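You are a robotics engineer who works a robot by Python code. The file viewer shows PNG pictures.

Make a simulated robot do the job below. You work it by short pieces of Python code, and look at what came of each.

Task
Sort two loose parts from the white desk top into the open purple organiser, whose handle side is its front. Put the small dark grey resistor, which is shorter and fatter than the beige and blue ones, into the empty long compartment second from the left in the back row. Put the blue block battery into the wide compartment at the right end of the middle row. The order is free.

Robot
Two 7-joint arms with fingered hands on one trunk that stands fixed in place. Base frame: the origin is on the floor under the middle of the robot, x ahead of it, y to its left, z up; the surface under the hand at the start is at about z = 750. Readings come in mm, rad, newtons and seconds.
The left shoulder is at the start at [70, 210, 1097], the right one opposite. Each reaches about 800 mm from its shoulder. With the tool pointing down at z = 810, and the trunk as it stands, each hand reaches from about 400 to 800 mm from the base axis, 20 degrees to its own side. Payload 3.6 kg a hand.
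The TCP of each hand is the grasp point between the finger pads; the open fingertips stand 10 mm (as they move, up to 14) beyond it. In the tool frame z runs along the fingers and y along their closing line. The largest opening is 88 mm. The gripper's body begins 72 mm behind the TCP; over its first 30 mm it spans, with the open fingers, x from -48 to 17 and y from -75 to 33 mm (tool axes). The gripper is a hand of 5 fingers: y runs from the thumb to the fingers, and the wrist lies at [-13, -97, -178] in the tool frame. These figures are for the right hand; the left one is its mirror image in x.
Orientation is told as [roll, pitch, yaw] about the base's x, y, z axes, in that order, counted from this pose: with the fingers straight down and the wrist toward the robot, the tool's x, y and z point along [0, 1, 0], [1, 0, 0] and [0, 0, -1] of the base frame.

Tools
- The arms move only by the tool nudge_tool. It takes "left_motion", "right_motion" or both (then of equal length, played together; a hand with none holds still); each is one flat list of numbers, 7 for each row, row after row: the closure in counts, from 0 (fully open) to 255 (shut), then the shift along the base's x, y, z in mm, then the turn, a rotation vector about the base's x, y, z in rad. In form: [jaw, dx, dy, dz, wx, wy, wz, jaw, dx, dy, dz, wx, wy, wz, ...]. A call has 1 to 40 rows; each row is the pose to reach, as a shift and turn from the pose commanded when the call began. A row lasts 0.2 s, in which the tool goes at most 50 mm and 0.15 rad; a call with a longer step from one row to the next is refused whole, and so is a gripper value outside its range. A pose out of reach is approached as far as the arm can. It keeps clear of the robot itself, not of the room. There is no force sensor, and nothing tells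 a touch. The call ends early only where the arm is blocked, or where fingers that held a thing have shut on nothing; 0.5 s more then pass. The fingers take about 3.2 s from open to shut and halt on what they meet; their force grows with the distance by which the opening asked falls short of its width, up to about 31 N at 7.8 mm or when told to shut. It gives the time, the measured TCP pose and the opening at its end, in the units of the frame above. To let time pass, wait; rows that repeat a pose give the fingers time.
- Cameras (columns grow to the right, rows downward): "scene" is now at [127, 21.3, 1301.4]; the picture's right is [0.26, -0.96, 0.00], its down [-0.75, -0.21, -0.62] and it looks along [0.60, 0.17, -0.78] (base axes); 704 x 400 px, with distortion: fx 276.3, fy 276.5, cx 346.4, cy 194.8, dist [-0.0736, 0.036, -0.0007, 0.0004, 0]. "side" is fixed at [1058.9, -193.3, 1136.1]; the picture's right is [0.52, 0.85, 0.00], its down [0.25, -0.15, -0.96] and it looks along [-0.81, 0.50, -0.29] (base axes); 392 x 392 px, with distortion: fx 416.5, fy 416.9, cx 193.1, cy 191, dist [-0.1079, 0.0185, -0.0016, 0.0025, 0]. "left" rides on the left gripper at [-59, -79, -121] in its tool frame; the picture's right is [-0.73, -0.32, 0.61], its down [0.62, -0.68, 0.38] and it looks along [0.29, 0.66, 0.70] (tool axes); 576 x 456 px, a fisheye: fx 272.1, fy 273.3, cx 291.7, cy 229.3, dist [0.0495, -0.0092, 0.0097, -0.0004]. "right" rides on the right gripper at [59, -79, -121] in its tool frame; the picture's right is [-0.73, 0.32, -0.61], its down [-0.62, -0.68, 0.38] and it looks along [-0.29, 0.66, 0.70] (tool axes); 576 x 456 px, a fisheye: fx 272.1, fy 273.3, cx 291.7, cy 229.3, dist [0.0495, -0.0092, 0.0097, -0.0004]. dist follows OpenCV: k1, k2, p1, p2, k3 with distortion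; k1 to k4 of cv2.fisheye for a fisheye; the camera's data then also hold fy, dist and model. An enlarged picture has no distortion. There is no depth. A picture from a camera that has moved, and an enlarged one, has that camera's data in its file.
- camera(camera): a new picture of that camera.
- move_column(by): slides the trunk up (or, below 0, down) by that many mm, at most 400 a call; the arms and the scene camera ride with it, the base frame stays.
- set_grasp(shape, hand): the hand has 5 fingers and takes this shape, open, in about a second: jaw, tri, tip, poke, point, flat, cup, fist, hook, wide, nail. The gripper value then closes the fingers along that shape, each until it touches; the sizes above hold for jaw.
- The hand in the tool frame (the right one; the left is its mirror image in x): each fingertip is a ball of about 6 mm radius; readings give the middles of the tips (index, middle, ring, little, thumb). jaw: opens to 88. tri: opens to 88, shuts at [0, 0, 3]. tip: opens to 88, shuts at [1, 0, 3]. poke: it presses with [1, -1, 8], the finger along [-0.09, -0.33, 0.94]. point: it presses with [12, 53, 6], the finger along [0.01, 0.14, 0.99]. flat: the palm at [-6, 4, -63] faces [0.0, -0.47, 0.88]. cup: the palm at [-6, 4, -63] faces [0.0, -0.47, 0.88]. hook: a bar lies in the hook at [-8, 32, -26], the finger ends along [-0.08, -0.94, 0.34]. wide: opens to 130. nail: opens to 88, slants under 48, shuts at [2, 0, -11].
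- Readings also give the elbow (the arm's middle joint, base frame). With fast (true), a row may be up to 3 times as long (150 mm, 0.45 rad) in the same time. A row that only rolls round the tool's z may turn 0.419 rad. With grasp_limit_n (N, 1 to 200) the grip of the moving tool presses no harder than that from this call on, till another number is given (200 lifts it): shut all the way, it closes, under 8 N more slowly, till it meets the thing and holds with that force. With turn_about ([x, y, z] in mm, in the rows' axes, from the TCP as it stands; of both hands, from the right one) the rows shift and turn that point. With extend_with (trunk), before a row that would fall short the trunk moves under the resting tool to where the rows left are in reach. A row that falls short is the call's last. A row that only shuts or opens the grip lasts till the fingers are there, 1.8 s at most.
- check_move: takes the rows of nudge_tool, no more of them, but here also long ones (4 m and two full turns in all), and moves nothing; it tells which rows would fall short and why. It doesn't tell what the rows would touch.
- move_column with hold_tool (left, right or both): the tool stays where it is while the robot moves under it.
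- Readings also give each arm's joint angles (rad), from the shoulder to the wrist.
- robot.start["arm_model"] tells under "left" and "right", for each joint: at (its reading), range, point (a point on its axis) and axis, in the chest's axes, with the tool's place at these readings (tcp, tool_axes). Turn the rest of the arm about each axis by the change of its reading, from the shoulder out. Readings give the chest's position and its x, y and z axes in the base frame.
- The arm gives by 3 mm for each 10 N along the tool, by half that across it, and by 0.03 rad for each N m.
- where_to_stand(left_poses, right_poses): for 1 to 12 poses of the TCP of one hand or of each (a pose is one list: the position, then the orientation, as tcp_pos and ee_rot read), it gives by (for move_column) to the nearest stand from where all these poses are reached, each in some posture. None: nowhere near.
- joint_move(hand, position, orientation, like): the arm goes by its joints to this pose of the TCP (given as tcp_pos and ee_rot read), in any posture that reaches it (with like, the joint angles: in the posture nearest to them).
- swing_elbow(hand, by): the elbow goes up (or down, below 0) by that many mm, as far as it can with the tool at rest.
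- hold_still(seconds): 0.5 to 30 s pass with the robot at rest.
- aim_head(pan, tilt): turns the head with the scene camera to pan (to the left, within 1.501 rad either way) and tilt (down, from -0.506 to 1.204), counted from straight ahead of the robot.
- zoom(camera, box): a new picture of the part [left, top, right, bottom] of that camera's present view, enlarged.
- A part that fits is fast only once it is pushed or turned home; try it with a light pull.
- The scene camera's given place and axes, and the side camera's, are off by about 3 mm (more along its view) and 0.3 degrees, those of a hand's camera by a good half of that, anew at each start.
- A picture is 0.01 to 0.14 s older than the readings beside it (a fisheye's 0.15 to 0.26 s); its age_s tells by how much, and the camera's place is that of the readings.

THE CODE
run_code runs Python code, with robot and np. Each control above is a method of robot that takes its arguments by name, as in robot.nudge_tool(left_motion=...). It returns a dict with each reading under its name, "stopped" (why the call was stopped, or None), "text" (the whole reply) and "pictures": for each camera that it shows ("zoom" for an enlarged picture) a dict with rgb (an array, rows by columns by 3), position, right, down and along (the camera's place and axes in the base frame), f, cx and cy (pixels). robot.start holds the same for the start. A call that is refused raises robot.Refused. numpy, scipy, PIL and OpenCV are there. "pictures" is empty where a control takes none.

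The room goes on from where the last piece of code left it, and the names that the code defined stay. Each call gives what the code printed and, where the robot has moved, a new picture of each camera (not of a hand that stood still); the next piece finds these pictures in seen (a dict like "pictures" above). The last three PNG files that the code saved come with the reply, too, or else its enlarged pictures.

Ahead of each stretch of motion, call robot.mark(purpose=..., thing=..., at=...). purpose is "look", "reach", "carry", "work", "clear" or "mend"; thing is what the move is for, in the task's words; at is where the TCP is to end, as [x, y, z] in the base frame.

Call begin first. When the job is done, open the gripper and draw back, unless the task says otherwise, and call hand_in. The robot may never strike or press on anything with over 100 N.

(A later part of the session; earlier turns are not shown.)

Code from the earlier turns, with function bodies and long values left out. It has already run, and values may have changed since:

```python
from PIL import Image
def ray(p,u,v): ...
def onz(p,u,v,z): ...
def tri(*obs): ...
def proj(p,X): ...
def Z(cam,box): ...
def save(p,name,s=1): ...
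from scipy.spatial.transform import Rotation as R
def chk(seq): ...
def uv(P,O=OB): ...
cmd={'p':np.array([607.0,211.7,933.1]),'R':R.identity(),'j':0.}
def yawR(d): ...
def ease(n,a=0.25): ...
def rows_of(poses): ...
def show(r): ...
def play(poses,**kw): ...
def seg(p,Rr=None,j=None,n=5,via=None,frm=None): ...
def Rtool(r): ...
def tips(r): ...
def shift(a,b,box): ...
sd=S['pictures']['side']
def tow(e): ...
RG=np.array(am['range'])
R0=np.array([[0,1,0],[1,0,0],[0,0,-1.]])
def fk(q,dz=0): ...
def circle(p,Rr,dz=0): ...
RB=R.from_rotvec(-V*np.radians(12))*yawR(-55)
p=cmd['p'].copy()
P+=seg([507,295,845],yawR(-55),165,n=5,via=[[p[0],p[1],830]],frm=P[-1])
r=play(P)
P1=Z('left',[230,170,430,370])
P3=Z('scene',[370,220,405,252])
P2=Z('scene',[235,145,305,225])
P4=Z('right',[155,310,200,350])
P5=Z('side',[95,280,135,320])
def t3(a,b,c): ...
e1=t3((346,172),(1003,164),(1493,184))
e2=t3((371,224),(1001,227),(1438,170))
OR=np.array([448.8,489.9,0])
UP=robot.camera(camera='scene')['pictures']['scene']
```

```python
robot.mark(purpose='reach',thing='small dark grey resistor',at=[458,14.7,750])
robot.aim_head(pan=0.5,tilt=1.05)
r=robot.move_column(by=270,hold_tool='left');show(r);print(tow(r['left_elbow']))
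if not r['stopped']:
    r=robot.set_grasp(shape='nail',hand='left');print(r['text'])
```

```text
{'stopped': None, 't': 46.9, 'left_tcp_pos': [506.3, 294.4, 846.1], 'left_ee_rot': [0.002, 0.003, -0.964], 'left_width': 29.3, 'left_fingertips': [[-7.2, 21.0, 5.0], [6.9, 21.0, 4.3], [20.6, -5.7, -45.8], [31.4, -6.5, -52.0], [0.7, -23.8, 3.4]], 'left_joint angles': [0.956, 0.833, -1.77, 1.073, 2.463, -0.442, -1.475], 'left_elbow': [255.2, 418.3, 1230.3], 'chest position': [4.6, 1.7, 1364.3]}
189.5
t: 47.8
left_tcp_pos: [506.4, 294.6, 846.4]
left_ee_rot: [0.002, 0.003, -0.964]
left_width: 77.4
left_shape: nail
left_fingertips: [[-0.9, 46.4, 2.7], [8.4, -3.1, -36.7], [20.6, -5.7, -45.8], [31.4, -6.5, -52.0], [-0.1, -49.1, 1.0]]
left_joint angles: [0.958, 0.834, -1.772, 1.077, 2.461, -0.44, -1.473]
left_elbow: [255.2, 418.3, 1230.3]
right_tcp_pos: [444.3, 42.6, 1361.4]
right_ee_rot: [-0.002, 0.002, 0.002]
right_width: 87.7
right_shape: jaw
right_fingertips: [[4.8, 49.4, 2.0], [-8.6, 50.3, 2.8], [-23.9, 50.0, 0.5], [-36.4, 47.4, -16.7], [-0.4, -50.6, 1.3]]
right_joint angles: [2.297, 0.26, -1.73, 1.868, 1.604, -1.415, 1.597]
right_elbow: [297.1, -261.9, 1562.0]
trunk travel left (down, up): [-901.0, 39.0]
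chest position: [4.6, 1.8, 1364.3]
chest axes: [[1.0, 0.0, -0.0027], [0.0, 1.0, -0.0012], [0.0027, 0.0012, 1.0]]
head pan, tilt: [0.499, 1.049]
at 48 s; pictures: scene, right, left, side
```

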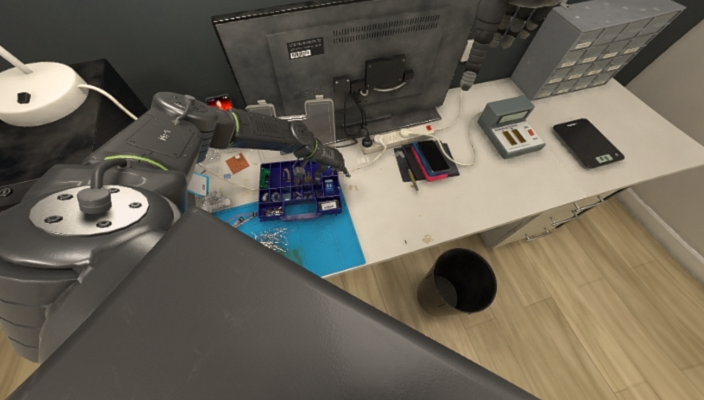

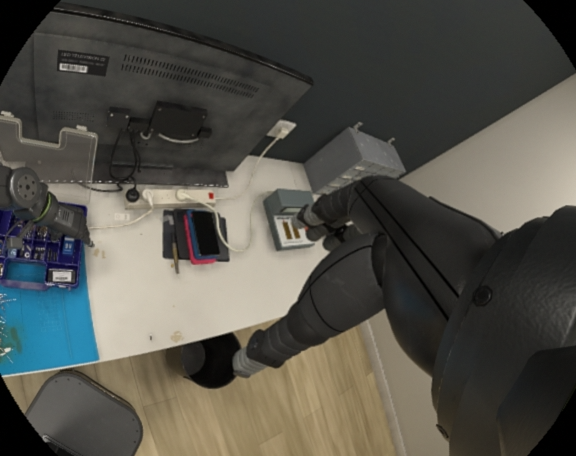

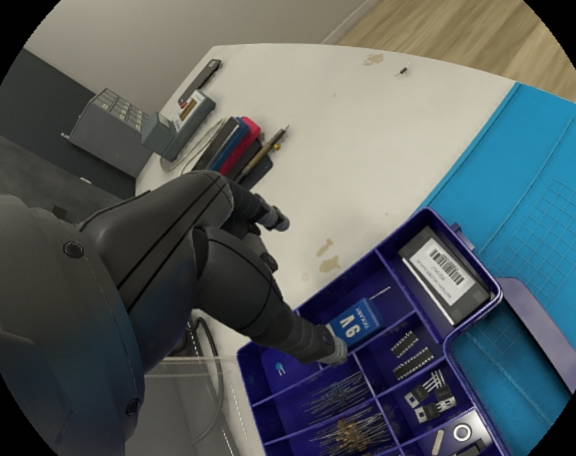

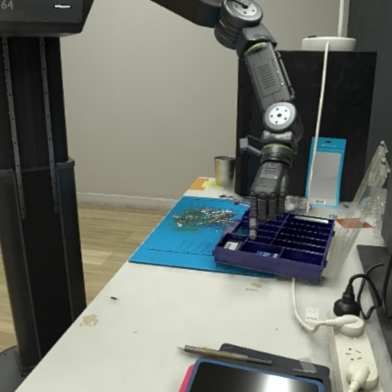

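```python
RS=np.array([458.1,14.7,752.]);RR=yawR(-55.3)
print(robot.check_move(left_motion=rows_of([(210,[459.3,15.5,770],RR),(210,[459.3,15.5,741],RR),(210,[459.3,15.5,820],RR),(210,[460,250,825],yawR(0)),(210,[449,490,815],yawR(35)),(210,[449,490,760],yawR(35))]))['text'])
P=seg([459.3,15.5,768],RR,208,n=15,via=[[470,60,830]])
P=[(min(208,16*(i+1)),p,Rr) for i,(j,p,Rr) in enumerate(P)]
t=robot.check_move(left_motion=rows_of(P))['text'];print(t)
if t.startswith('every row'):
    r=play(P);print(tips(r).round(1))
    R1=Z('left',[250,220,370,340]);R3=Z('side',[85,255,145,315]);R2=Z('scene',[380,215,430,260])
    print(proj(R1,[RS,e1[0],e2[0]]).round(0)*1.5,proj(R1,tips(r)[[0,4]]).round(0)*1.5,proj(R3,tips(r)[[0,4]]).round(0)*2)
    save(R1,'R1.png',1.5);save(R3,'R3.png',2);save(R2,'R2.png')
```

```text
every row is in reach
left fingertips at the last pose, as now bent (base frame): [[488.0, 517.0, 759.0], [442.0, 494.0, 801.0], [432.0, 503.0, 807.0], [425.0, 511.0, 813.0], [408.0, 461.0, 760.0]]
every row is in reach
left fingertips at the last pose, as now bent (base frame): [[486.0, -24.0, 767.0], [464.0, 22.0, 809.0], [473.0, 32.0, 815.0], [480.0, 38.0, 821.0], [431.0, 56.0, 768.0]]
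{'stopped': None, 't': 53.4, 'left_tcp_pos': [459.9, 14.6, 768.5], 'left_ee_rot': [0.004, 0.006, -0.971], 'left_width': 17.7, 'left_fingertips': [[-2.2, 13.8, -10.7], [7.6, -3.7, -39.2], [20.7, -5.8, -46.6], [31.4, -6.5, -52.0], [-1.1, -15.4, -12.0]], 'left_joint angles': [1.056, 0.131, -2.409, 1.018, 2.559, 0.141, -0.922], 'left_elbow': [327.9, 232.2, 1197.1], 'chest position': [3.9, 0.5, 1364.8]}
[[465.9   1.9 779.1]
 [464.1  21.7 807.8]
 [473.7  30.7 815.2]
 [482.2  37.3 820.7]
 [450.3  26.6 780.6]]
[[460.5 456. ]
 [411.  490.5]
 [507.  418.5]] [[222.  229.5]
 [318.  529.5]] [[292. 434.]
 [426. 322.]]
at 53 s; pictures: scene, left, side, R1.png, R3.png, R2.png
```

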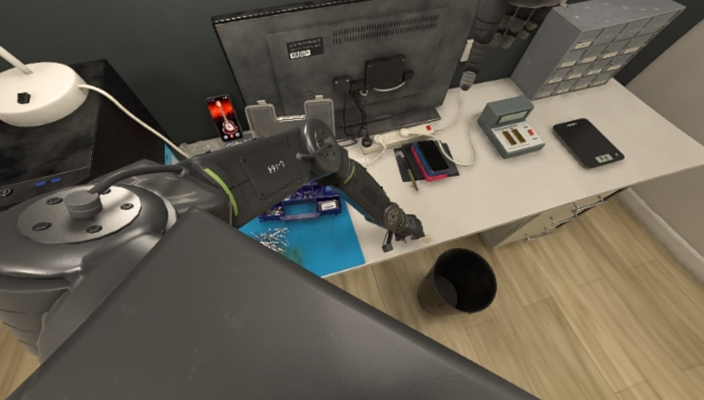

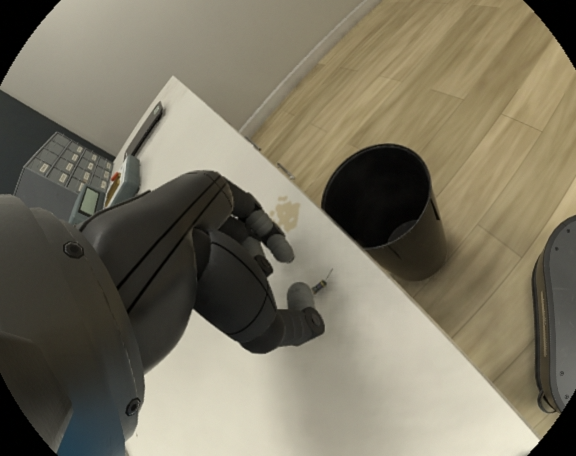

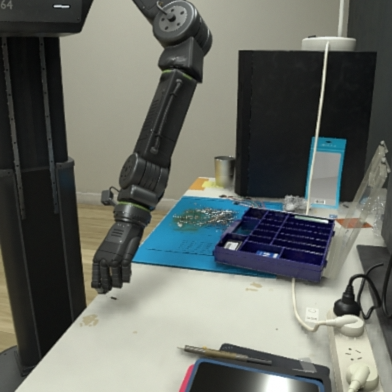

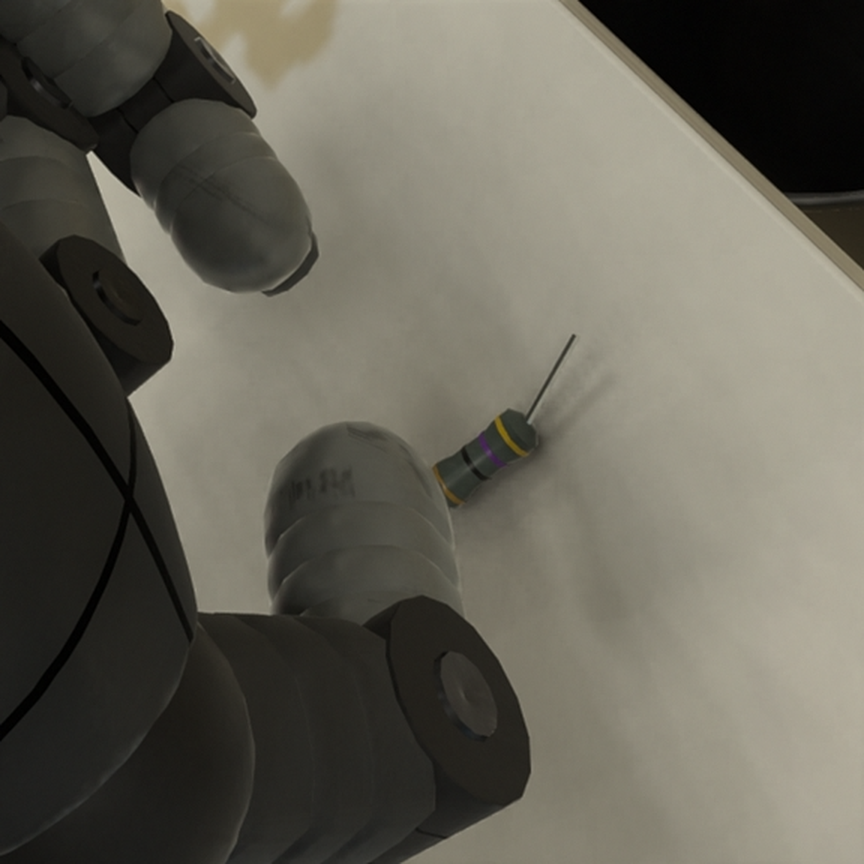

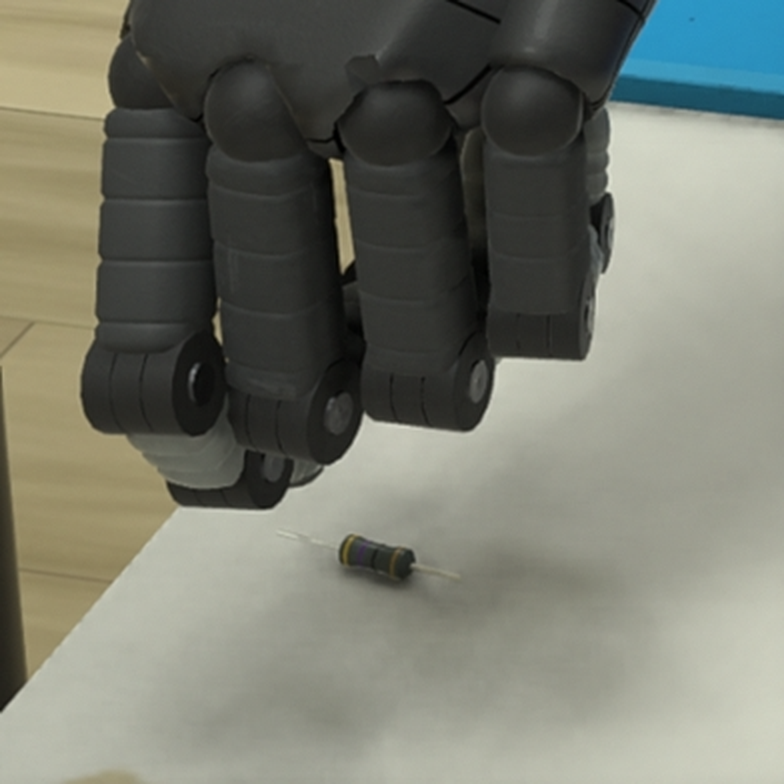

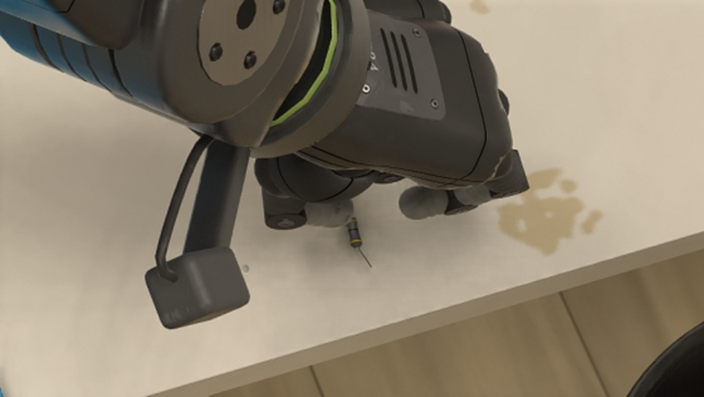

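```python
rR=r
def T3(a,b,c=None):
    o=[(R1,a[0]/1.5,a[1]/1.5),(R2,*b)]
    if c: o.append((R3,c[0]/2,c[1]/2))
    return tri(*o)
def intool(X,r): return (Rtool(r).T@(np.array(X)-r['left_tcp_pos'])).round(1)
for nm,t in [('idx',T3((243,221),(415,203))),('thumb',T3((357,512),(339,213))),('end',T3((528,420),(358,246))),('end3',T3((528,420),(358,246),(339,547))),('mid',T3((482,457),(354,232))),('mid3',T3((482,457),(354,232),(376,556))),('lead',T3((574,336),(371,267),(277,532))),('thumbIP',T3((465,695),(287,222))),('DIP',T3((208,58),(459,208)))]:
    print(nm,t,intool(t[0],r))
print(intool(onz(R1,482/1.5,457/1.5,752),r),intool(RS,r))
for q in [(449,486),(474,463),(490,450),(511,436),(528,420)]: print(intool(onz(R1,q[0]/1.5,q[1]/1.5,753.5),r))
```

```text
idx (array([467.8,   0.2, 775.2]), [0.8, 0.8]) [-1.6 16.3 -6.8]
thumb (array([455.3,  22.7, 769.3]), [0.5, 0.5]) [ 0.8 -9.3 -0.7]
end (array([456. ,  10.7, 746.1]), [1.0, 1.0]) [-5.5  1.2 22.4]
end3 (array([452.9,  11.5, 752.1]), [1.3, 1.3, 0.2]) [-7.6 -1.3 16.4]
mid (array([460.5,  14. , 745.9]), [0.8, 0.8]) [ 0.1  1.  22.6]
mid3 (array([457.3,  14.8, 751.9]), [1.2, 1.2, 0.3]) [-2.1 -1.5 16.6]
lead (array([447.6,   4.7, 753.9]), [1.0, 1.0, 0.2]) [-15.8   1.3  14.5]
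thumbIP (array([442.3,  36.5, 771.7]), [0.3, 0.3]) [ -2.2 -28.   -3. ]
DIP (array([471. , -13.6, 779.7]), [1.0, 1.0]) [ -6.7  29.5 -11.4]
[-3.4 -2.4 16.5] [-1.5 -1.  16.5]
[ 0.  -3.6 15. ]
[-3.1 -3.2 15. ]
[-5.  -3.2 15. ]
[-7.3 -3.3 15. ]
[-9.4 -3.  15. ]
at 53 s; pictures: none, as the robot has not moved
```

```python
robot.mark(purpose='reach',thing='small dark grey resistor',at=[459.2,15.6,743])
P=seg([459.2,15.6,743.0],RR,219,n=7)
P=[(219,p,Rr) for j,p,Rr in P]
P+=[(219,P[-1][1],RR),(255,P[-1][1],RR)]
r=play(P,grasp_limit_n=5);print(tips(r).round(1))
R1=Z('left',[250,220,370,340]);R3=Z('side',[85,255,145,315]);R2=Z('scene',[380,215,430,260])
save(R1,'R1.png',1.5);save(R3,'R3.png',2);save(R2,'R2.png')
```

```text
{'stopped': None, 't': 56.9, 'left_tcp_pos': [459.4, 15.9, 744.9], 'left_ee_rot': [0.001, 0.002, -0.973], 'left_width': 1.5, 'left_fingertips': [[-2.6, 4.7, -10.6], [7.1, -2.9, -45.5], [21.3, -5.9, -49.7], [30.0, -6.0, -55.0], [-1.9, -7.0, -12.6]], 'left_joint angles': [0.911, 0.136, -2.224, 0.843, 2.41, 0.037, -0.958], 'left_elbow': [302.2, 226.1, 1161.3], 'chest position': [3.2, -0.6, 1364.7]}
[[459.9  10.5 755.5]
 [463.7  22.2 790.4]
 [473.7  32.7 794.6]
 [480.8  37.6 799.9]
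 [453.9  20.6 757.5]]
at 57 s; pictures: scene, left, side, R1.png, R3.png, R2.png
```

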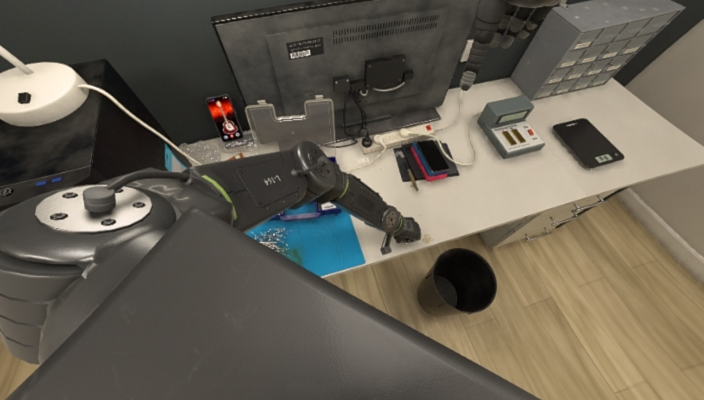

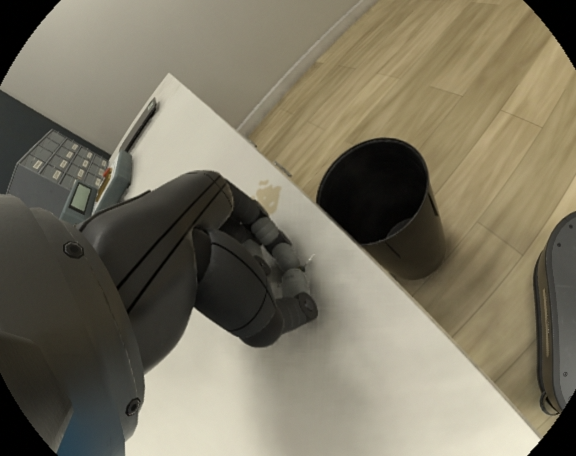

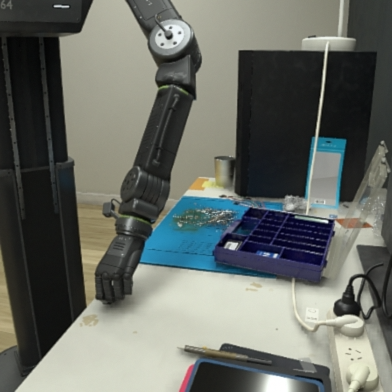

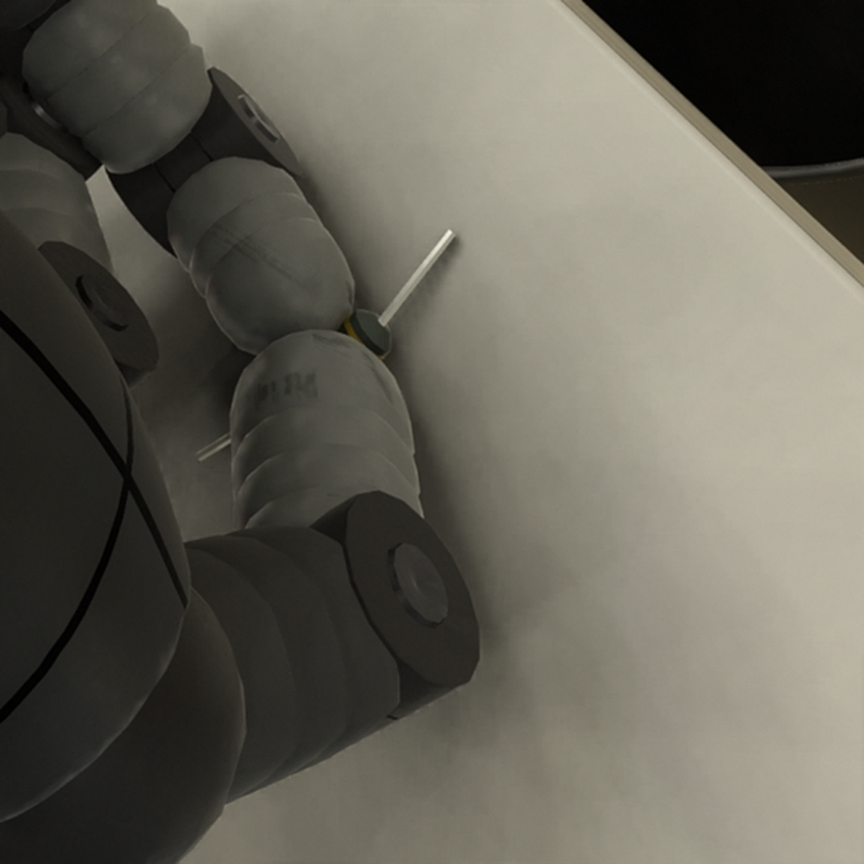

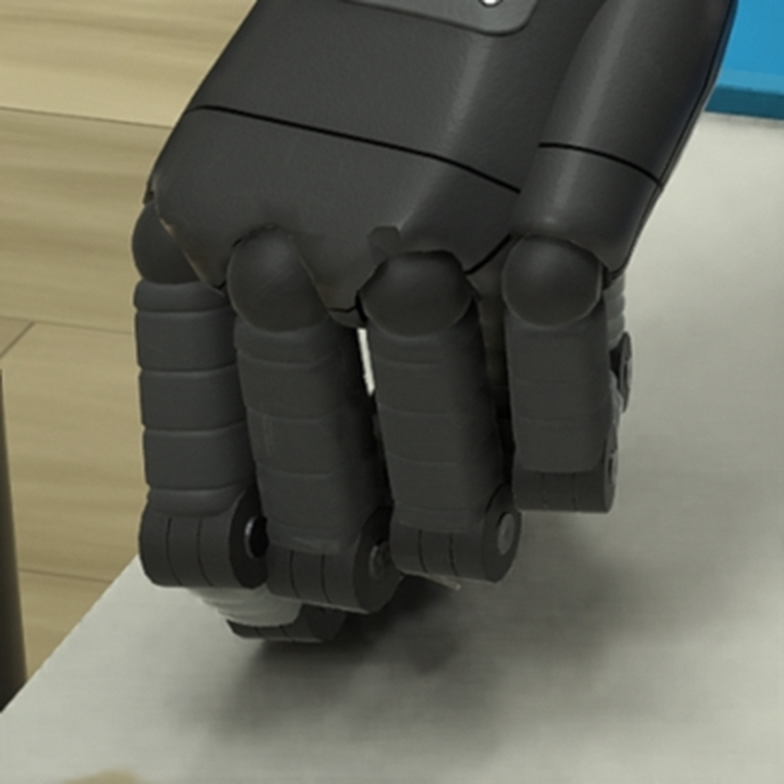

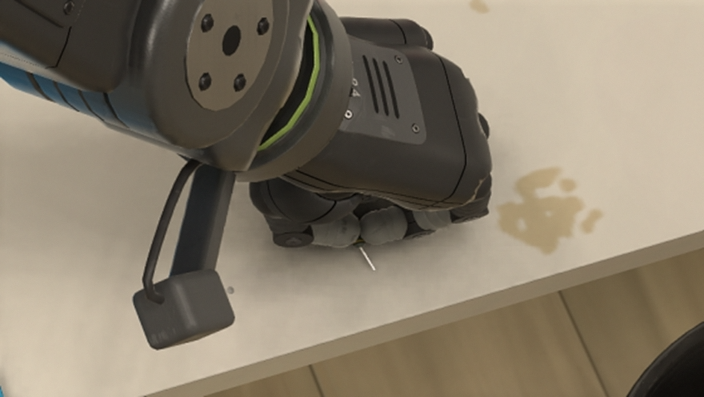

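```python
robot.mark(purpose='carry',thing='small dark grey resistor',at=[449,490,780])
p=cmd['p'].copy()
r=play([(255,p+[0,0,dz],RR) for dz in (6,14,22)]);print(tips(r).round(1))
S1=Z('left',[250,220,370,340]);S3=Z('side',[85,255,145,315]);S2=Z('scene',[380,215,430,260])
save(S1,'S1.png',1.5);save(S3,'S3.png',2);save(S2,'S2.png')
```

```text
{'stopped': None, 't': 58.1, 'left_tcp_pos': [458.9, 15.6, 765.6], 'left_ee_rot': [0.003, 0.0, -0.971], 'left_width': 0.0, 'left_fingertips': [[-2.7, 4.5, -9.9], [6.9, -2.1, -47.8], [22.0, -4.3, -54.8], [31.7, -5.5, -56.9], [-1.9, -7.0, -12.6]], 'left_joint angles': [1.04, 0.134, -2.395, 1.002, 2.52, 0.138, -0.899], 'left_elbow': [323.9, 233.9, 1191.5], 'chest position': [3.4, -0.7, 1365.6]}
[[459.2  10.3 775.5]
 [463.3  21.1 813.4]
 [474.5  31.5 820.5]
 [481.8  37.9 822.6]
 [453.3  20.3 778.2]]
at 58 s; pictures: scene, left, side, S1.png, S3.png, S2.png
```

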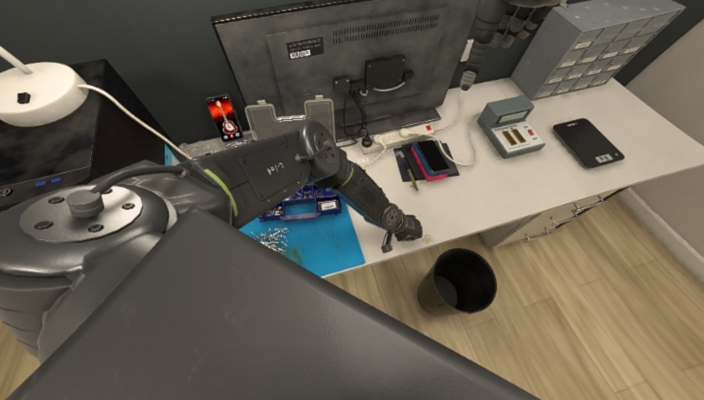

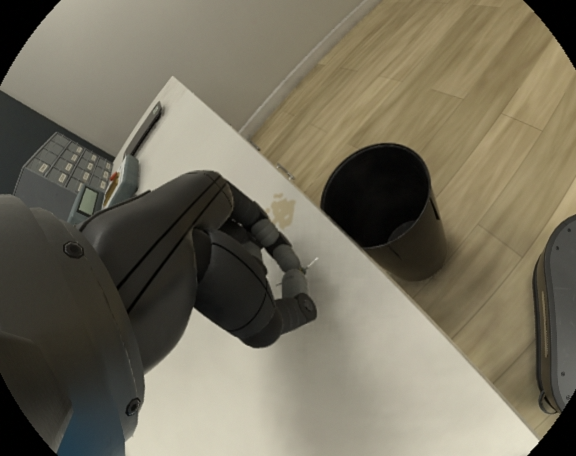

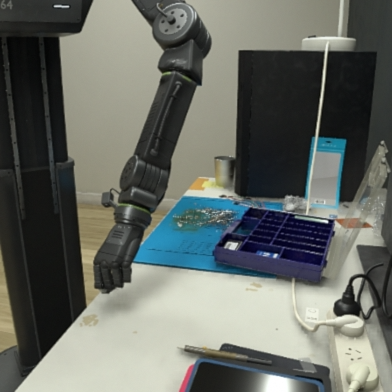

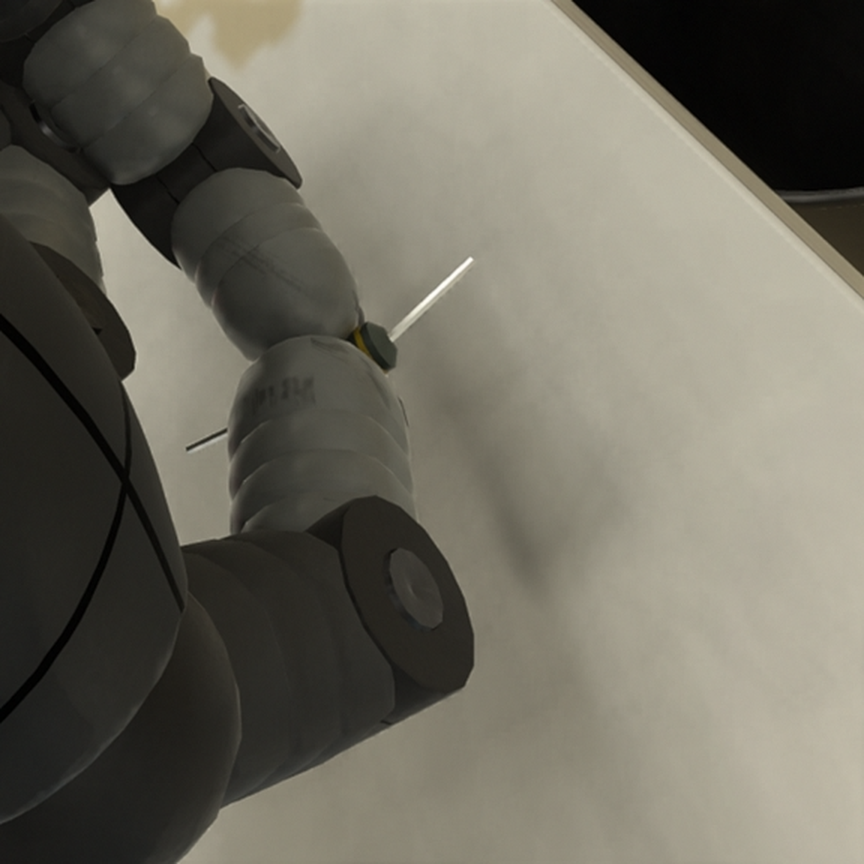

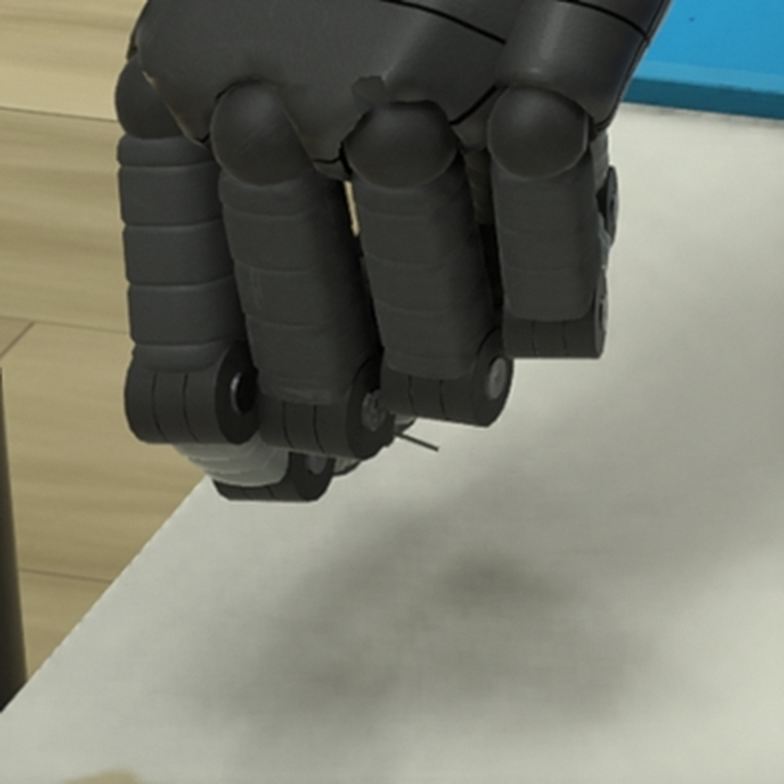

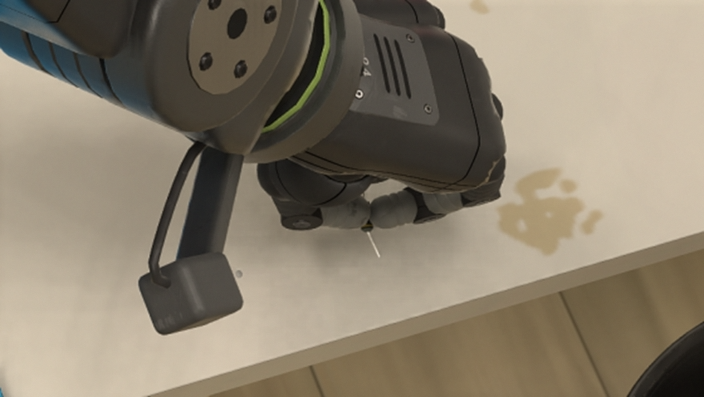

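```python
rS=r
for nm,t in [('lead+',tri((S1,186/1.5,449/1.5),(S3,219,224.5))),('lead-',tri((S1,472/1.5,259/1.5),(S2,379,257)))]: print(nm,t,intool(t[0],r))
P=seg([465,165,797],yawR(-15),n=12)
P2_=seg([449,490,803],yawR(45),n=18,frm=P[-1])
print([min(tow(circle(p,Rr,269)(s)) for s in range(-90,91,5)) for j,p,Rr in P2_])
t=robot.check_move(left_motion=rows_of(P+P2_))['text'];print(t)
if t.startswith('every row'):
    r=play(P);print(tow(r['left_elbow']))
    T1_=Z('left',[250,220,370,340]);u_,v_=proj(sd,r['left_tcp_pos'])[0];T3_=Z('side',[int(u_-30),int(v_-40),int(u_+30),int(v_+20)])
    save(T1_,'T1.png',1.5);save(T3_,'T3.png',2)
```

```text
lead+ (array([469.7,  19.8, 773.2]), [0.3, 0.3]) [11.3  2.6 -7.6]
lead- (array([446.1,   3.8, 769.6]), [0.7, 0.7]) [-17.2   2.5  -4.1]
[159.2, 155.2, 148.9, 140.9, 131.4, 122.9, 115.4, 108.7, 103.3, 98.7, 95.3, 92.9, 91.7, 91.8, 92.6, 93.9, 94.8, 95.2]
left hand would fall short: row 9, 10, 11, 12, 13, 14, 15, 16, 17, 18, 19, 20, 21, 22, 23, 24, 25, 26, 27, 28, 29, 30 (row 9: joint 3, 5 at its end (1 is at the shoulder); short by 7.0 mm and 0.052 rad; another posture of the arm reaches the last pose; with extend_with the robot looks for a place from which the rows are in reach)
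left fingertips at the last pose, as now bent (base frame): [[454.0, 491.0, 814.0], [442.0, 493.0, 852.0], [431.0, 502.0, 858.0], [423.0, 508.0, 862.0], [445.0, 483.0, 816.0]]
at 58 s; pictures: scene, side
```

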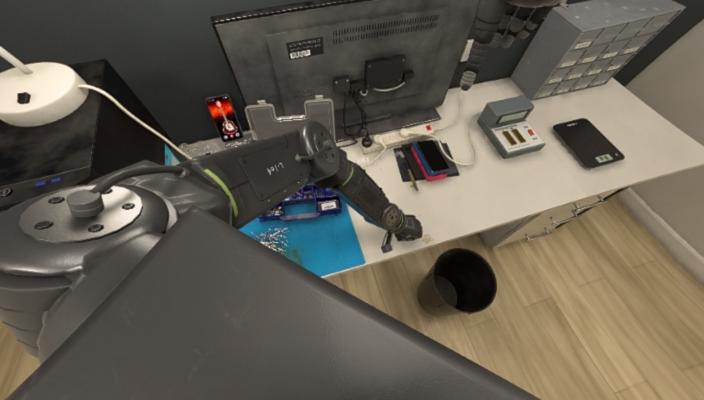

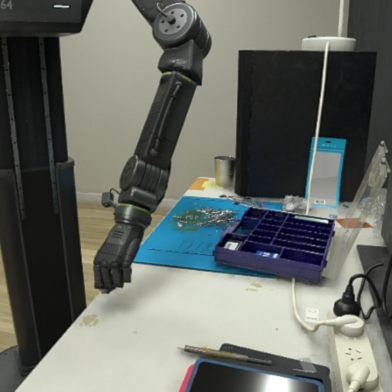

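```python
from scipy.optimize import least_squares
def track(poses,q0,dz=269,sub=4):
    q=np.array(q0,float);out=[];prev=(cmd['p'],cmd['R'])
    for j,p,Rr in poses:
        w=(Rr*prev[1].inv()).as_rotvec()
        for k in range(1,sub+1):
            pp=prev[0]+(p-prev[0])*k/sub;Rt=(R.from_rotvec(w*k/sub)*prev[1]).as_matrix()@R0
            def f(x):
                a,b,_=fk(x,dz);return np.r_[(a-pp)/100,R.from_matrix(b@Rt.T).as_rotvec()*3,0.02*(x-q)]
            q=least_squares(f,np.clip(q,RG[:,0]+.031,RG[:,1]-.031),bounds=(RG[:,0]+.03,RG[:,1]-.03)).x
        a,b,pts=fk(q,dz);out.append(np.r_[q,pts[3],tow(pts[3]),np.linalg.norm(a-p)]);prev=(p,Rr)
    return np.array(out)
np.set_printoptions(linewidth=200)
cands={}
for mid,y1 in [((465,165,797),-55),((490,170,800),-55),((490,170,800),-45),((500,175,800),-30),((520,190,803),-40),((520,190,803),-20)]:
  for y2 in (45,):
    P=seg(mid,yawR(y1),n=12);P2_=seg([449,490,803],yawR(y2),n=20,frm=P[-1]);cands[(mid,y1,y2)]=P+P2_
    print(mid,y1,y2,robot.check_move(left_motion=rows_of(P+P2_))['text'].split('\n')[0][:260])
print(track(cands[((490,170,800),-55,45)],r['left_joint angles']).round(2))
```

```text
(465, 165, 797) -55 45 every row is in reach
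(490, 170, 800) -55 45 left hand would fall short: row 25, 26, 27, 28, 29, 30, 31, 32 (row 25: joint 3, 5 at its end (1 is at the shoulder); short by 9.0 mm and 0.07 rad; another posture of the arm reaches the last pose; with extend_with the robot looks for a place from which the ro
(490, 170, 800) -45 45 left hand would fall short: row 24, 25, 26, 27, 28, 29, 30, 31, 32 (row 24: joint 3, 5 at its end (1 is at the shoulder); short by 10.0 mm and 0.07 rad; another posture of the arm reaches the last pose; with extend_with the robot looks for a place from which t
(500, 175, 800) -30 45 left hand would fall short: row 21, 22, 23, 24, 25, 26, 27, 28, 29, 30, 31, 32 (row 21: joint 3, 5 at its end (1 is at the shoulder); short by 9.0 mm and 0.052 rad; another posture of the arm reaches the last pose; with extend_with the robot looks for a place 
(520, 190, 803) -40 45 left hand would fall short: row 24, 25, 26, 27, 28, 29, 30, 31, 32 (row 24: joint 3, 5 at its end (1 is at the shoulder); short by 20.0 mm and 0.105 rad; another posture of the arm reaches the last pose; with extend_with the robot looks for a place from which 
(520, 190, 803) -20 45 left hand would fall short: row 17, 18, 19, 20, 21, 22, 23, 24, 25, 26, 27, 28, 29, 30, 31, 32 (row 17: joint 3, 5 at its end (1 is at the shoulder); short by 8.0 mm and 0.052 rad; another posture of the arm reaches the last pose; with extend_with the robot lo
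[[   1.03    0.15   -2.36    0.99    2.5     0.12   -0.9   321.98  235.07 1188.95  361.6     0.  ]
 [   1.03    0.18   -2.35    1.      2.48    0.11   -0.91  322.1   243.39 1190.53  356.1     0.  ]
 [   1.03    0.22   -2.32    1.03    2.45    0.09   -0.92  321.49  257.08 1192.83  346.5     0.  ]
 [   1.03    0.28   -2.28    1.05    2.41    0.07   -0.93  319.44  273.13 1195.03  334.3     0.  ]
 [   1.03    0.33   -2.23    1.07    2.38    0.04   -0.95  316.04  288.83 1196.67  321.3     0.  ]
 [   1.02    0.39   -2.18    1.09    2.35    0.01   -0.98  311.38  303.98 1197.75  307.7     0.  ]
 [   1.01    0.44   -2.12    1.1     2.32   -0.03   -1.01  305.68  318.33 1198.36  293.9     0.  ]
 [   0.99    0.49   -2.06    1.1     2.3    -0.07   -1.05  299.26  331.64 1198.63  280.2     0.  ]
 [   0.97    0.54   -2.      1.1     2.29   -0.11   -1.09  292.5   343.7  1198.76  267.1     0.  ]
 [   0.95    0.57   -1.95    1.1     2.29   -0.15   -1.13  286.94  352.64 1198.89  257.      0.  ]
 [   0.94    0.59   -1.93    1.1     2.29   -0.17   -1.15  283.71  357.53 1199.    251.3     0.  ]
 [   0.94    0.59   -1.92    1.1     2.29   -0.18   -1.16  282.69  359.04 1199.04  249.6     0.  ]
 [   0.94    0.6    -1.92    1.1     2.29   -0.17   -1.15  282.38  360.47 1199.93  248.4     0.  ]
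 [   0.95    0.61   -1.95    1.12    2.3    -0.14   -1.12  281.58  364.41 1202.57  245.1     0.  ]
 [   0.97    0.64   -1.99    1.15    2.32   -0.09   -1.08  280.59  370.33 1207.08  240.5     0.  ]
 [   0.99    0.66   -2.04    1.18    2.35   -0.02   -1.03  279.71  377.44 1213.41  235.      0.  ]
 [   1.02    0.69   -2.11    1.21    2.41    0.07   -0.98  278.58  385.2  1220.8   229.      0.  ]
 [   1.05    0.72   -2.17    1.24    2.49    0.15   -0.95  276.39  392.86 1227.31  222.3     0.  ]
 [   1.06    0.74   -2.21    1.27    2.57    0.22   -0.92  273.09  400.   1232.17  215.1     0.  ]
 [   1.07    0.77   -2.24    1.29    2.65    0.28   -0.9   269.05  406.65 1235.8   207.6     0.  ]
 [   1.07    0.79   -2.26    1.3     2.72    0.34   -0.88  264.7   412.71 1238.59  200.3     0.  ]
 [   1.07    0.82   -2.27    1.3     2.79    0.38   -0.86  260.37  418.08 1240.76  193.5     0.  ]
 [   1.11    0.81   -2.35    1.3     2.83    0.44   -0.76  263.38  418.58 1246.34  195.4     0.01]
 [   1.19    0.76   -2.54    1.29    2.83    0.49   -0.52  277.67  409.89 1255.74  211.9     0.89]
 [   1.17    0.79   -2.54    1.26    2.83    0.5    -0.43  271.2   415.27 1253.71  203.4     4.53]
 [   1.15    0.81   -2.54    1.22    2.83    0.49   -0.34  265.08  419.81 1251.37  195.9     8.43]
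 [   1.12    0.82   -2.54    1.17    2.83    0.48   -0.24  259.46  423.34 1248.53  189.3    12.58]
 [   1.1     0.83   -2.54    1.12    2.83    0.45   -0.15  254.96  425.42 1245.22  184.6    16.55]
 [   1.08    0.83   -2.54    1.07    2.83    0.42   -0.07  251.94  426.05 1241.82  181.9    19.86]
 [   1.06    0.83   -2.54    1.02    2.83    0.39   -0.01  250.08  425.78 1238.68  180.7    22.41]
 [   1.05    0.83   -2.54    0.99    2.83    0.36    0.02  249.12  425.22 1236.4   180.4    24.04]
 [   1.05    0.83   -2.54    0.98    2.83    0.36    0.03  248.83  424.97 1235.58  180.3    24.59]]
at 58 s; pictures: scene, side
```

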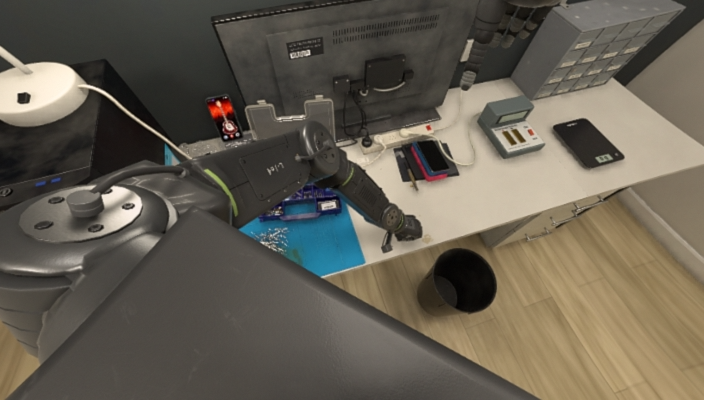

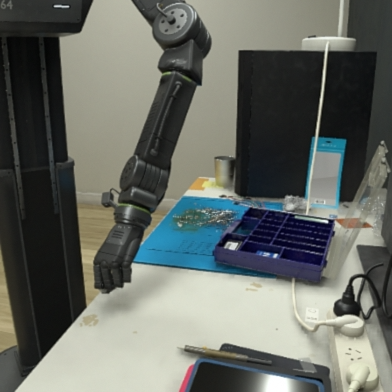

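```python
def iks(p,Rr,s,q0,dz=269):
    e=circle(p,Rr,dz)(s);Rt=Rr.as_matrix()@R0
    def f(x):
        a,b,pts=fk(x,dz);return np.r_[(a-p)/10,R.from_matrix(b@Rt.T).as_rotvec()*30,(pts[3]-e)/100]
    return least_squares(f,q0).x,e
for p,y in [((465,165,797),-55),((460,270,800),-55),((460,270,800),-22),((455,380,803),-22),((455,380,803),11),((449,490,803),0),((449,490,803),35),((449,490,803),45),((449,490,780),45)]:
    print(p,y);q=np.array([0.6,0.8,-1,1.2,1.5,-0.7,-0.5])
    for s in (0,20,35,50,65):
        q,e=iks(np.array(p,float),yawR(y),s,q);print('  ',s,q.round(2),e.round(0),tow(e))
print(track(cands[((465,165,797),-55,45)],r['left_joint angles']).round(2)[11:])
```

```text
(465, 165, 797) -55
   0 [ 0.67  0.66 -1.46  1.21  1.5  -0.33 -0.69] [ 234.  377. 1163.] 201.6
   20 [ 0.91  0.64 -1.9   1.21  1.89 -0.13 -0.79] [ 272.  372. 1197.] 232.6
   35 [ 1.06  0.58 -2.2   1.21  3.8  -0.06 -2.5 ] [ 299.  358. 1219.] 262.3
   50 [ 1.18  0.48 -2.48  1.21  4.59 -0.2  -3.08] [ 322.  335. 1238.] 295.2
   65 [ 1.26  0.35 -2.73  1.21  4.81 -0.35 -3.09] [ 341.  305. 1252.] 329.2
(460, 270, 800) -55
   0 [ 0.51  0.79 -1.16  1.11  1.86 -0.51 -1.25] [ 196.  409. 1165.] 151.9
   20 [ 0.76  0.82 -1.64  1.11  2.37 -0.34 -1.48] [ 229.  414. 1197.] 173.1
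   35 [ 0.95  0.78 -2.    1.11  2.98 -0.28 -1.89] [ 256.  408. 1218.] 197.0
   50 [ 1.1   0.71 -2.33  1.11  3.66 -0.31 -2.38] [ 282.  394. 1236.] 226.1
   65 [ 1.21  0.6  -2.61  1.11  4.16 -0.41 -2.67] [ 306.  372. 1249.] 258.3
(460, 270, 800) -22
   0 [ 0.43  0.84 -1.18  1.34  0.55 -0.32  0.5 ] [ 174.  421. 1164.] 127.4
   20 [ 0.74  0.87 -1.69  1.34  0.08 -0.24  1.27] [ 217.  426. 1200.] 156.6
   35 [ 0.97  0.82 -2.07  1.34 -0.36 -0.27  1.93] [ 251.  417. 1224.] 187.8
   50 [ 1.14  0.72 -2.4   1.34 -0.62 -0.35  2.41] [ 284.  397. 1245.] 224.6
   65 [ 1.25  0.59 -2.68  1.34 -0.73 -0.45  2.75] [ 312.  369. 1259.] 264.6
(455, 380, 803) -22
   0 [ 0.26  0.89 -0.84  1.15  1.52 -0.33 -0.65] [ 144.  435. 1167.] 95.5
   20 [ 0.53  0.97 -1.35  1.15  1.93 -0.14 -0.77] [ 176.  448. 1200.] 110.8
   35 [ 0.78  0.97 -1.78  1.15  3.55 -0.07 -2.18] [ 205.  448. 1222.] 131.9
   50 [ 1.    0.92 -2.17  1.15  4.51 -0.19 -2.92] [ 234.  440. 1240.] 159.7
   65 [ 1.15  0.82 -2.51  1.15  4.76 -0.33 -2.97] [ 264.  423. 1254.] 192.4
(455, 380, 803) 11
   0 [ 0.25  0.9  -0.93  1.33  0.19 -0.49  1.16] [ 139.  436. 1166.] 91.4
   20 [ 0.58  0.97 -1.47  1.33  0.04 -0.47  1.63] [ 180.  448. 1202.] 113.9
   35 [ 0.85  0.95 -1.9   1.33 -0.09 -0.47  2.  ] [ 215.  445. 1226.] 141.3
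   50 [ 1.07  0.88 -2.29  1.33 -0.19 -0.5   2.35] [ 249.  432. 1247.] 175.7
   65 [ 1.22  0.75 -2.6   1.33 -0.27 -0.53  2.67] [ 282.  410. 1261.] 214.9
(449, 490, 803) 0
   0 [ 0.21  0.89 -0.67  0.94  1.53 -0.3  -0.5 ] [ 136.  438. 1167.] 87.6
   20 [ 0.41  0.98 -1.14  0.94  1.97 -0.14 -0.64] [ 159.  452. 1195.] 95.2
   35 [ 0.62  1.01 -1.55  0.94  3.25 -0.07 -1.69] [ 180.  455. 1213.] 109.1
   50 [ 0.83  0.99 -1.96  0.94  4.37 -0.15 -2.58] [ 205.  452. 1229.] 129.1
   65 [ 1.    0.92 -2.33  0.94  4.7  -0.27 -2.69] [ 229.  443. 1240.] 153.7
(449, 490, 803) 35
   0 [ 0.22  0.89 -0.77  1.13  0.24 -0.55  1.31] [ 136.  437. 1167.] 88.1
   20 [ 0.48  0.99 -1.28  1.13  0.22 -0.51  1.68] [ 167.  452. 1199.] 101.5
   35 [ 0.73  1.   -1.71  1.13  0.18 -0.48  1.98] [ 195.  453. 1221.] 121.3
   50 [ 0.96  0.95 -2.12  1.13  0.12 -0.46  2.29] [ 224.  446. 1239.] 147.9
   65 [ 1.12  0.86 -2.48  1.13  0.04 -0.45  2.61] [ 254.  431. 1252.] 179.5
(449, 490, 803) 45
   0 [ 0.27  0.88 -0.84  1.13  0.21 -0.68  1.52] [ 145.  435. 1167.] 96.7
   20 [ 0.54  0.97 -1.35  1.13  0.26 -0.64  1.82] [ 177.  448. 1199.] 111.7
   35 [ 0.78  0.97 -1.77  1.13  0.28 -0.6   2.06] [ 205.  448. 1221.] 132.5
   50 [ 0.99  0.92 -2.17  1.13  0.29 -0.56  2.31] [ 234.  439. 1240.] 159.9
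   65 [ 1.14  0.82 -2.51  1.13  0.28 -0.52  2.58] [ 263.  423. 1253.] 192.2
(449, 490, 780) 45
   0 [ 0.3   0.82 -0.88  1.    0.18 -0.61  1.54] [ 155.  420. 1155.] 114.0
   20 [ 0.53  0.89 -1.35  1.    0.23 -0.58  1.84] [ 184.  432. 1183.] 127.3
   35 [ 0.72  0.89 -1.74  1.    0.26 -0.55  2.07] [ 208.  432. 1201.] 145.5
   50 [ 0.9   0.85 -2.1   1.    0.28 -0.51  2.31] [ 234.  425. 1217.] 169.4
   65 [ 1.03  0.77 -2.43  1.    0.28 -0.48  2.57] [ 260.  411. 1228.] 197.5
[[   0.97    0.62   -2.02    1.21    2.25   -0.08   -1.08  282.43  366.99 1206.18  244.      0.  ]
 [   0.98    0.63   -2.03    1.21    2.25   -0.07   -1.07  282.31  368.12 1207.13  243.2     0.  ]
 [   0.99    0.64   -2.05    1.22    2.27   -0.03   -1.05  282.01  371.22 1209.9   240.9     0.  ]
 [   1.      0.65   -2.09    1.24    2.3     0.01   -1.01  281.57  375.94 1214.34  237.4     0.  ]
 [   1.03    0.67   -2.14    1.27    2.35    0.08   -0.98  280.68  381.96 1219.92  232.8     0.  ]
 [   1.05    0.7    -2.19    1.29    2.42    0.15   -0.96  278.56  389.19 1225.75  226.3     0.  ]
 [   1.06    0.73   -2.23    1.32    2.49    0.22   -0.93  275.02  396.83 1230.63  218.6     0.  ]
 [   1.07    0.76   -2.25    1.33    2.57    0.28   -0.91  270.68  404.   1234.32  210.6     0.  ]
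 [   1.07    0.78   -2.27    1.34    2.63    0.33   -0.89  266.01  410.58 1237.21  202.7     0.  ]
 [   1.07    0.81   -2.27    1.35    2.7     0.38   -0.87  261.36  416.43 1239.54  195.3     0.  ]
 [   1.07    0.83   -2.28    1.35    2.77    0.42   -0.85  256.99  421.51 1241.47  188.7     0.  ]
 [   1.08    0.84   -2.31    1.34    2.83    0.46   -0.8   255.6   424.4  1244.4   185.7     0.  ]
 [   1.18    0.78   -2.54    1.32    2.83    0.52   -0.53  274.98  412.81 1256.07  207.9     0.59]
 [   1.16    0.8    -2.54    1.29    2.83    0.52   -0.44  268.87  417.79 1254.2   200.      4.24]
 [   1.14    0.82   -2.54    1.24    2.83    0.51   -0.34  263.17  421.89 1251.98  193.      8.17]
 [   1.12    0.83   -2.54    1.19    2.83    0.49   -0.24  258.01  424.96 1249.17  187.2    12.36]
 [   1.1     0.84   -2.54    1.13    2.83    0.46   -0.15  253.99  426.57 1245.8   183.1    16.38]
 [   1.08    0.84   -2.54    1.07    2.83    0.42   -0.07  251.36  426.77 1242.24  181.     19.75]
 [   1.06    0.84   -2.54    1.02    2.83    0.39   -0.02  249.82  426.13 1238.91  180.3    22.35]
 [   1.05    0.83   -2.54    0.99    2.83    0.36    0.02  249.05  425.32 1236.46  180.3    24.03]
 [   1.05    0.83   -2.54    0.98    2.83    0.36    0.03  248.83  424.97 1235.58  180.3    24.59]]
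at 58 s; pictures: none, as the robot has not moved
```

```python
r=play(seg([465,165,797],RR,n=10));print(tow(r['left_elbow']))
T1_=Z('left',[250,220,370,340]);u_,v_=proj(sd,r['left_tcp_pos'])[0];T3_=Z('side',[int(u_-30),int(v_-40),int(u_+30),int(v_+20)])
save(T1_,'T1.png',1.5);save(T3_,'T3.png',2)
P2_=seg([449,490,803],yawR(45),n=20)
print(robot.check_move(left_motion=rows_of(P2_))['text'])
print(track(P2_,r['left_joint angles']).round(2))
```

```text
{'stopped': None, 't': 60.4, 'left_tcp_pos': [464.1, 165.4, 797.9], 'left_ee_rot': [0.001, 0.001, -0.972], 'left_width': 0.2, 'left_fingertips': [[-2.7, 6.0, -11.2], [6.9, -2.1, -47.8], [22.0, -4.3, -54.8], [31.7, -5.5, -56.9], [-1.9, -8.7, -11.4]], 'left_joint angles': [0.986, 0.628, -2.037, 1.23, 2.175, -0.068, -1.004], 'left_elbow': [281.7, 370.2, 1207.9], 'chest position': [3.1, 0.8, 1364.4]}
241.4
every row is in reach
left fingertips at the last pose, as now bent (base frame): [[454.0, 491.0, 815.0], [442.0, 493.0, 852.0], [431.0, 502.0, 858.0], [423.0, 508.0, 862.0], [444.0, 483.0, 816.0]]
[[   0.96    0.63   -2.01    1.21    2.18   -0.08   -1.01  280.33  368.98 1205.38  241.2     0.  ]
 [   0.98    0.64   -2.04    1.22    2.19   -0.05   -0.99  280.55  371.88 1208.62  239.4     0.  ]
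 [   1.      0.65   -2.09    1.24    2.23    0.01   -0.95  281.09  376.14 1213.89  236.9     0.  ]
 [   1.03    0.67   -2.15    1.27    2.28    0.08   -0.92  281.51  381.43 1220.51  233.7     0.  ]
 [   1.06    0.69   -2.21    1.29    2.36    0.16   -0.89  280.62  387.9  1227.18  228.7     0.  ]
 [   1.08    0.72   -2.26    1.31    2.45    0.23   -0.87  277.94  394.99 1232.54  222.      0.  ]
 [   1.08    0.75   -2.29    1.33    2.53    0.29   -0.85  274.15  401.85 1236.48  214.6     0.  ]
 [   1.09    0.77   -2.31    1.34    2.6     0.34   -0.84  269.85  408.24 1239.5   207.1     0.  ]
 [   1.09    0.8    -2.32    1.35    2.68    0.39   -0.82  265.47  414.01 1241.89  200.      0.  ]
 [   1.09    0.82   -2.32    1.34    2.75    0.43   -0.8   261.29  419.05 1243.84  193.6     0.  ]
 [   1.09    0.84   -2.33    1.34    2.82    0.46   -0.77  257.53  423.32 1245.44  187.9     0.  ]
 [   1.18    0.78   -2.54    1.32    2.83    0.52   -0.53  275.01  412.82 1256.14  207.9     0.48]
 [   1.16    0.8    -2.54    1.29    2.83    0.52   -0.44  268.89  417.79 1254.26  200.      4.15]
 [   1.14    0.82   -2.54    1.24    2.83    0.51   -0.34  263.19  421.9  1252.02  193.1     8.09]
 [   1.12    0.83   -2.54    1.19    2.83    0.49   -0.25  258.02  424.97 1249.2   187.2    12.31]
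 [   1.1     0.84   -2.54    1.13    2.83    0.46   -0.15  253.99  426.57 1245.82  183.1    16.35]
 [   1.08    0.84   -2.54    1.07    2.83    0.42   -0.07  251.37  426.77 1242.25  181.     19.73]
 [   1.06    0.84   -2.54    1.02    2.83    0.39   -0.02  249.82  426.13 1238.92  180.3    22.34]
 [   1.05    0.83   -2.54    0.99    2.83    0.36    0.02  249.05  425.32 1236.47  180.3    24.03]
 [   1.05    0.83   -2.54    0.98    2.83    0.36    0.03  248.83  424.97 1235.58  180.3    24.59]]
at 60 s; pictures: scene, left, side, T1.png, T3.png
```

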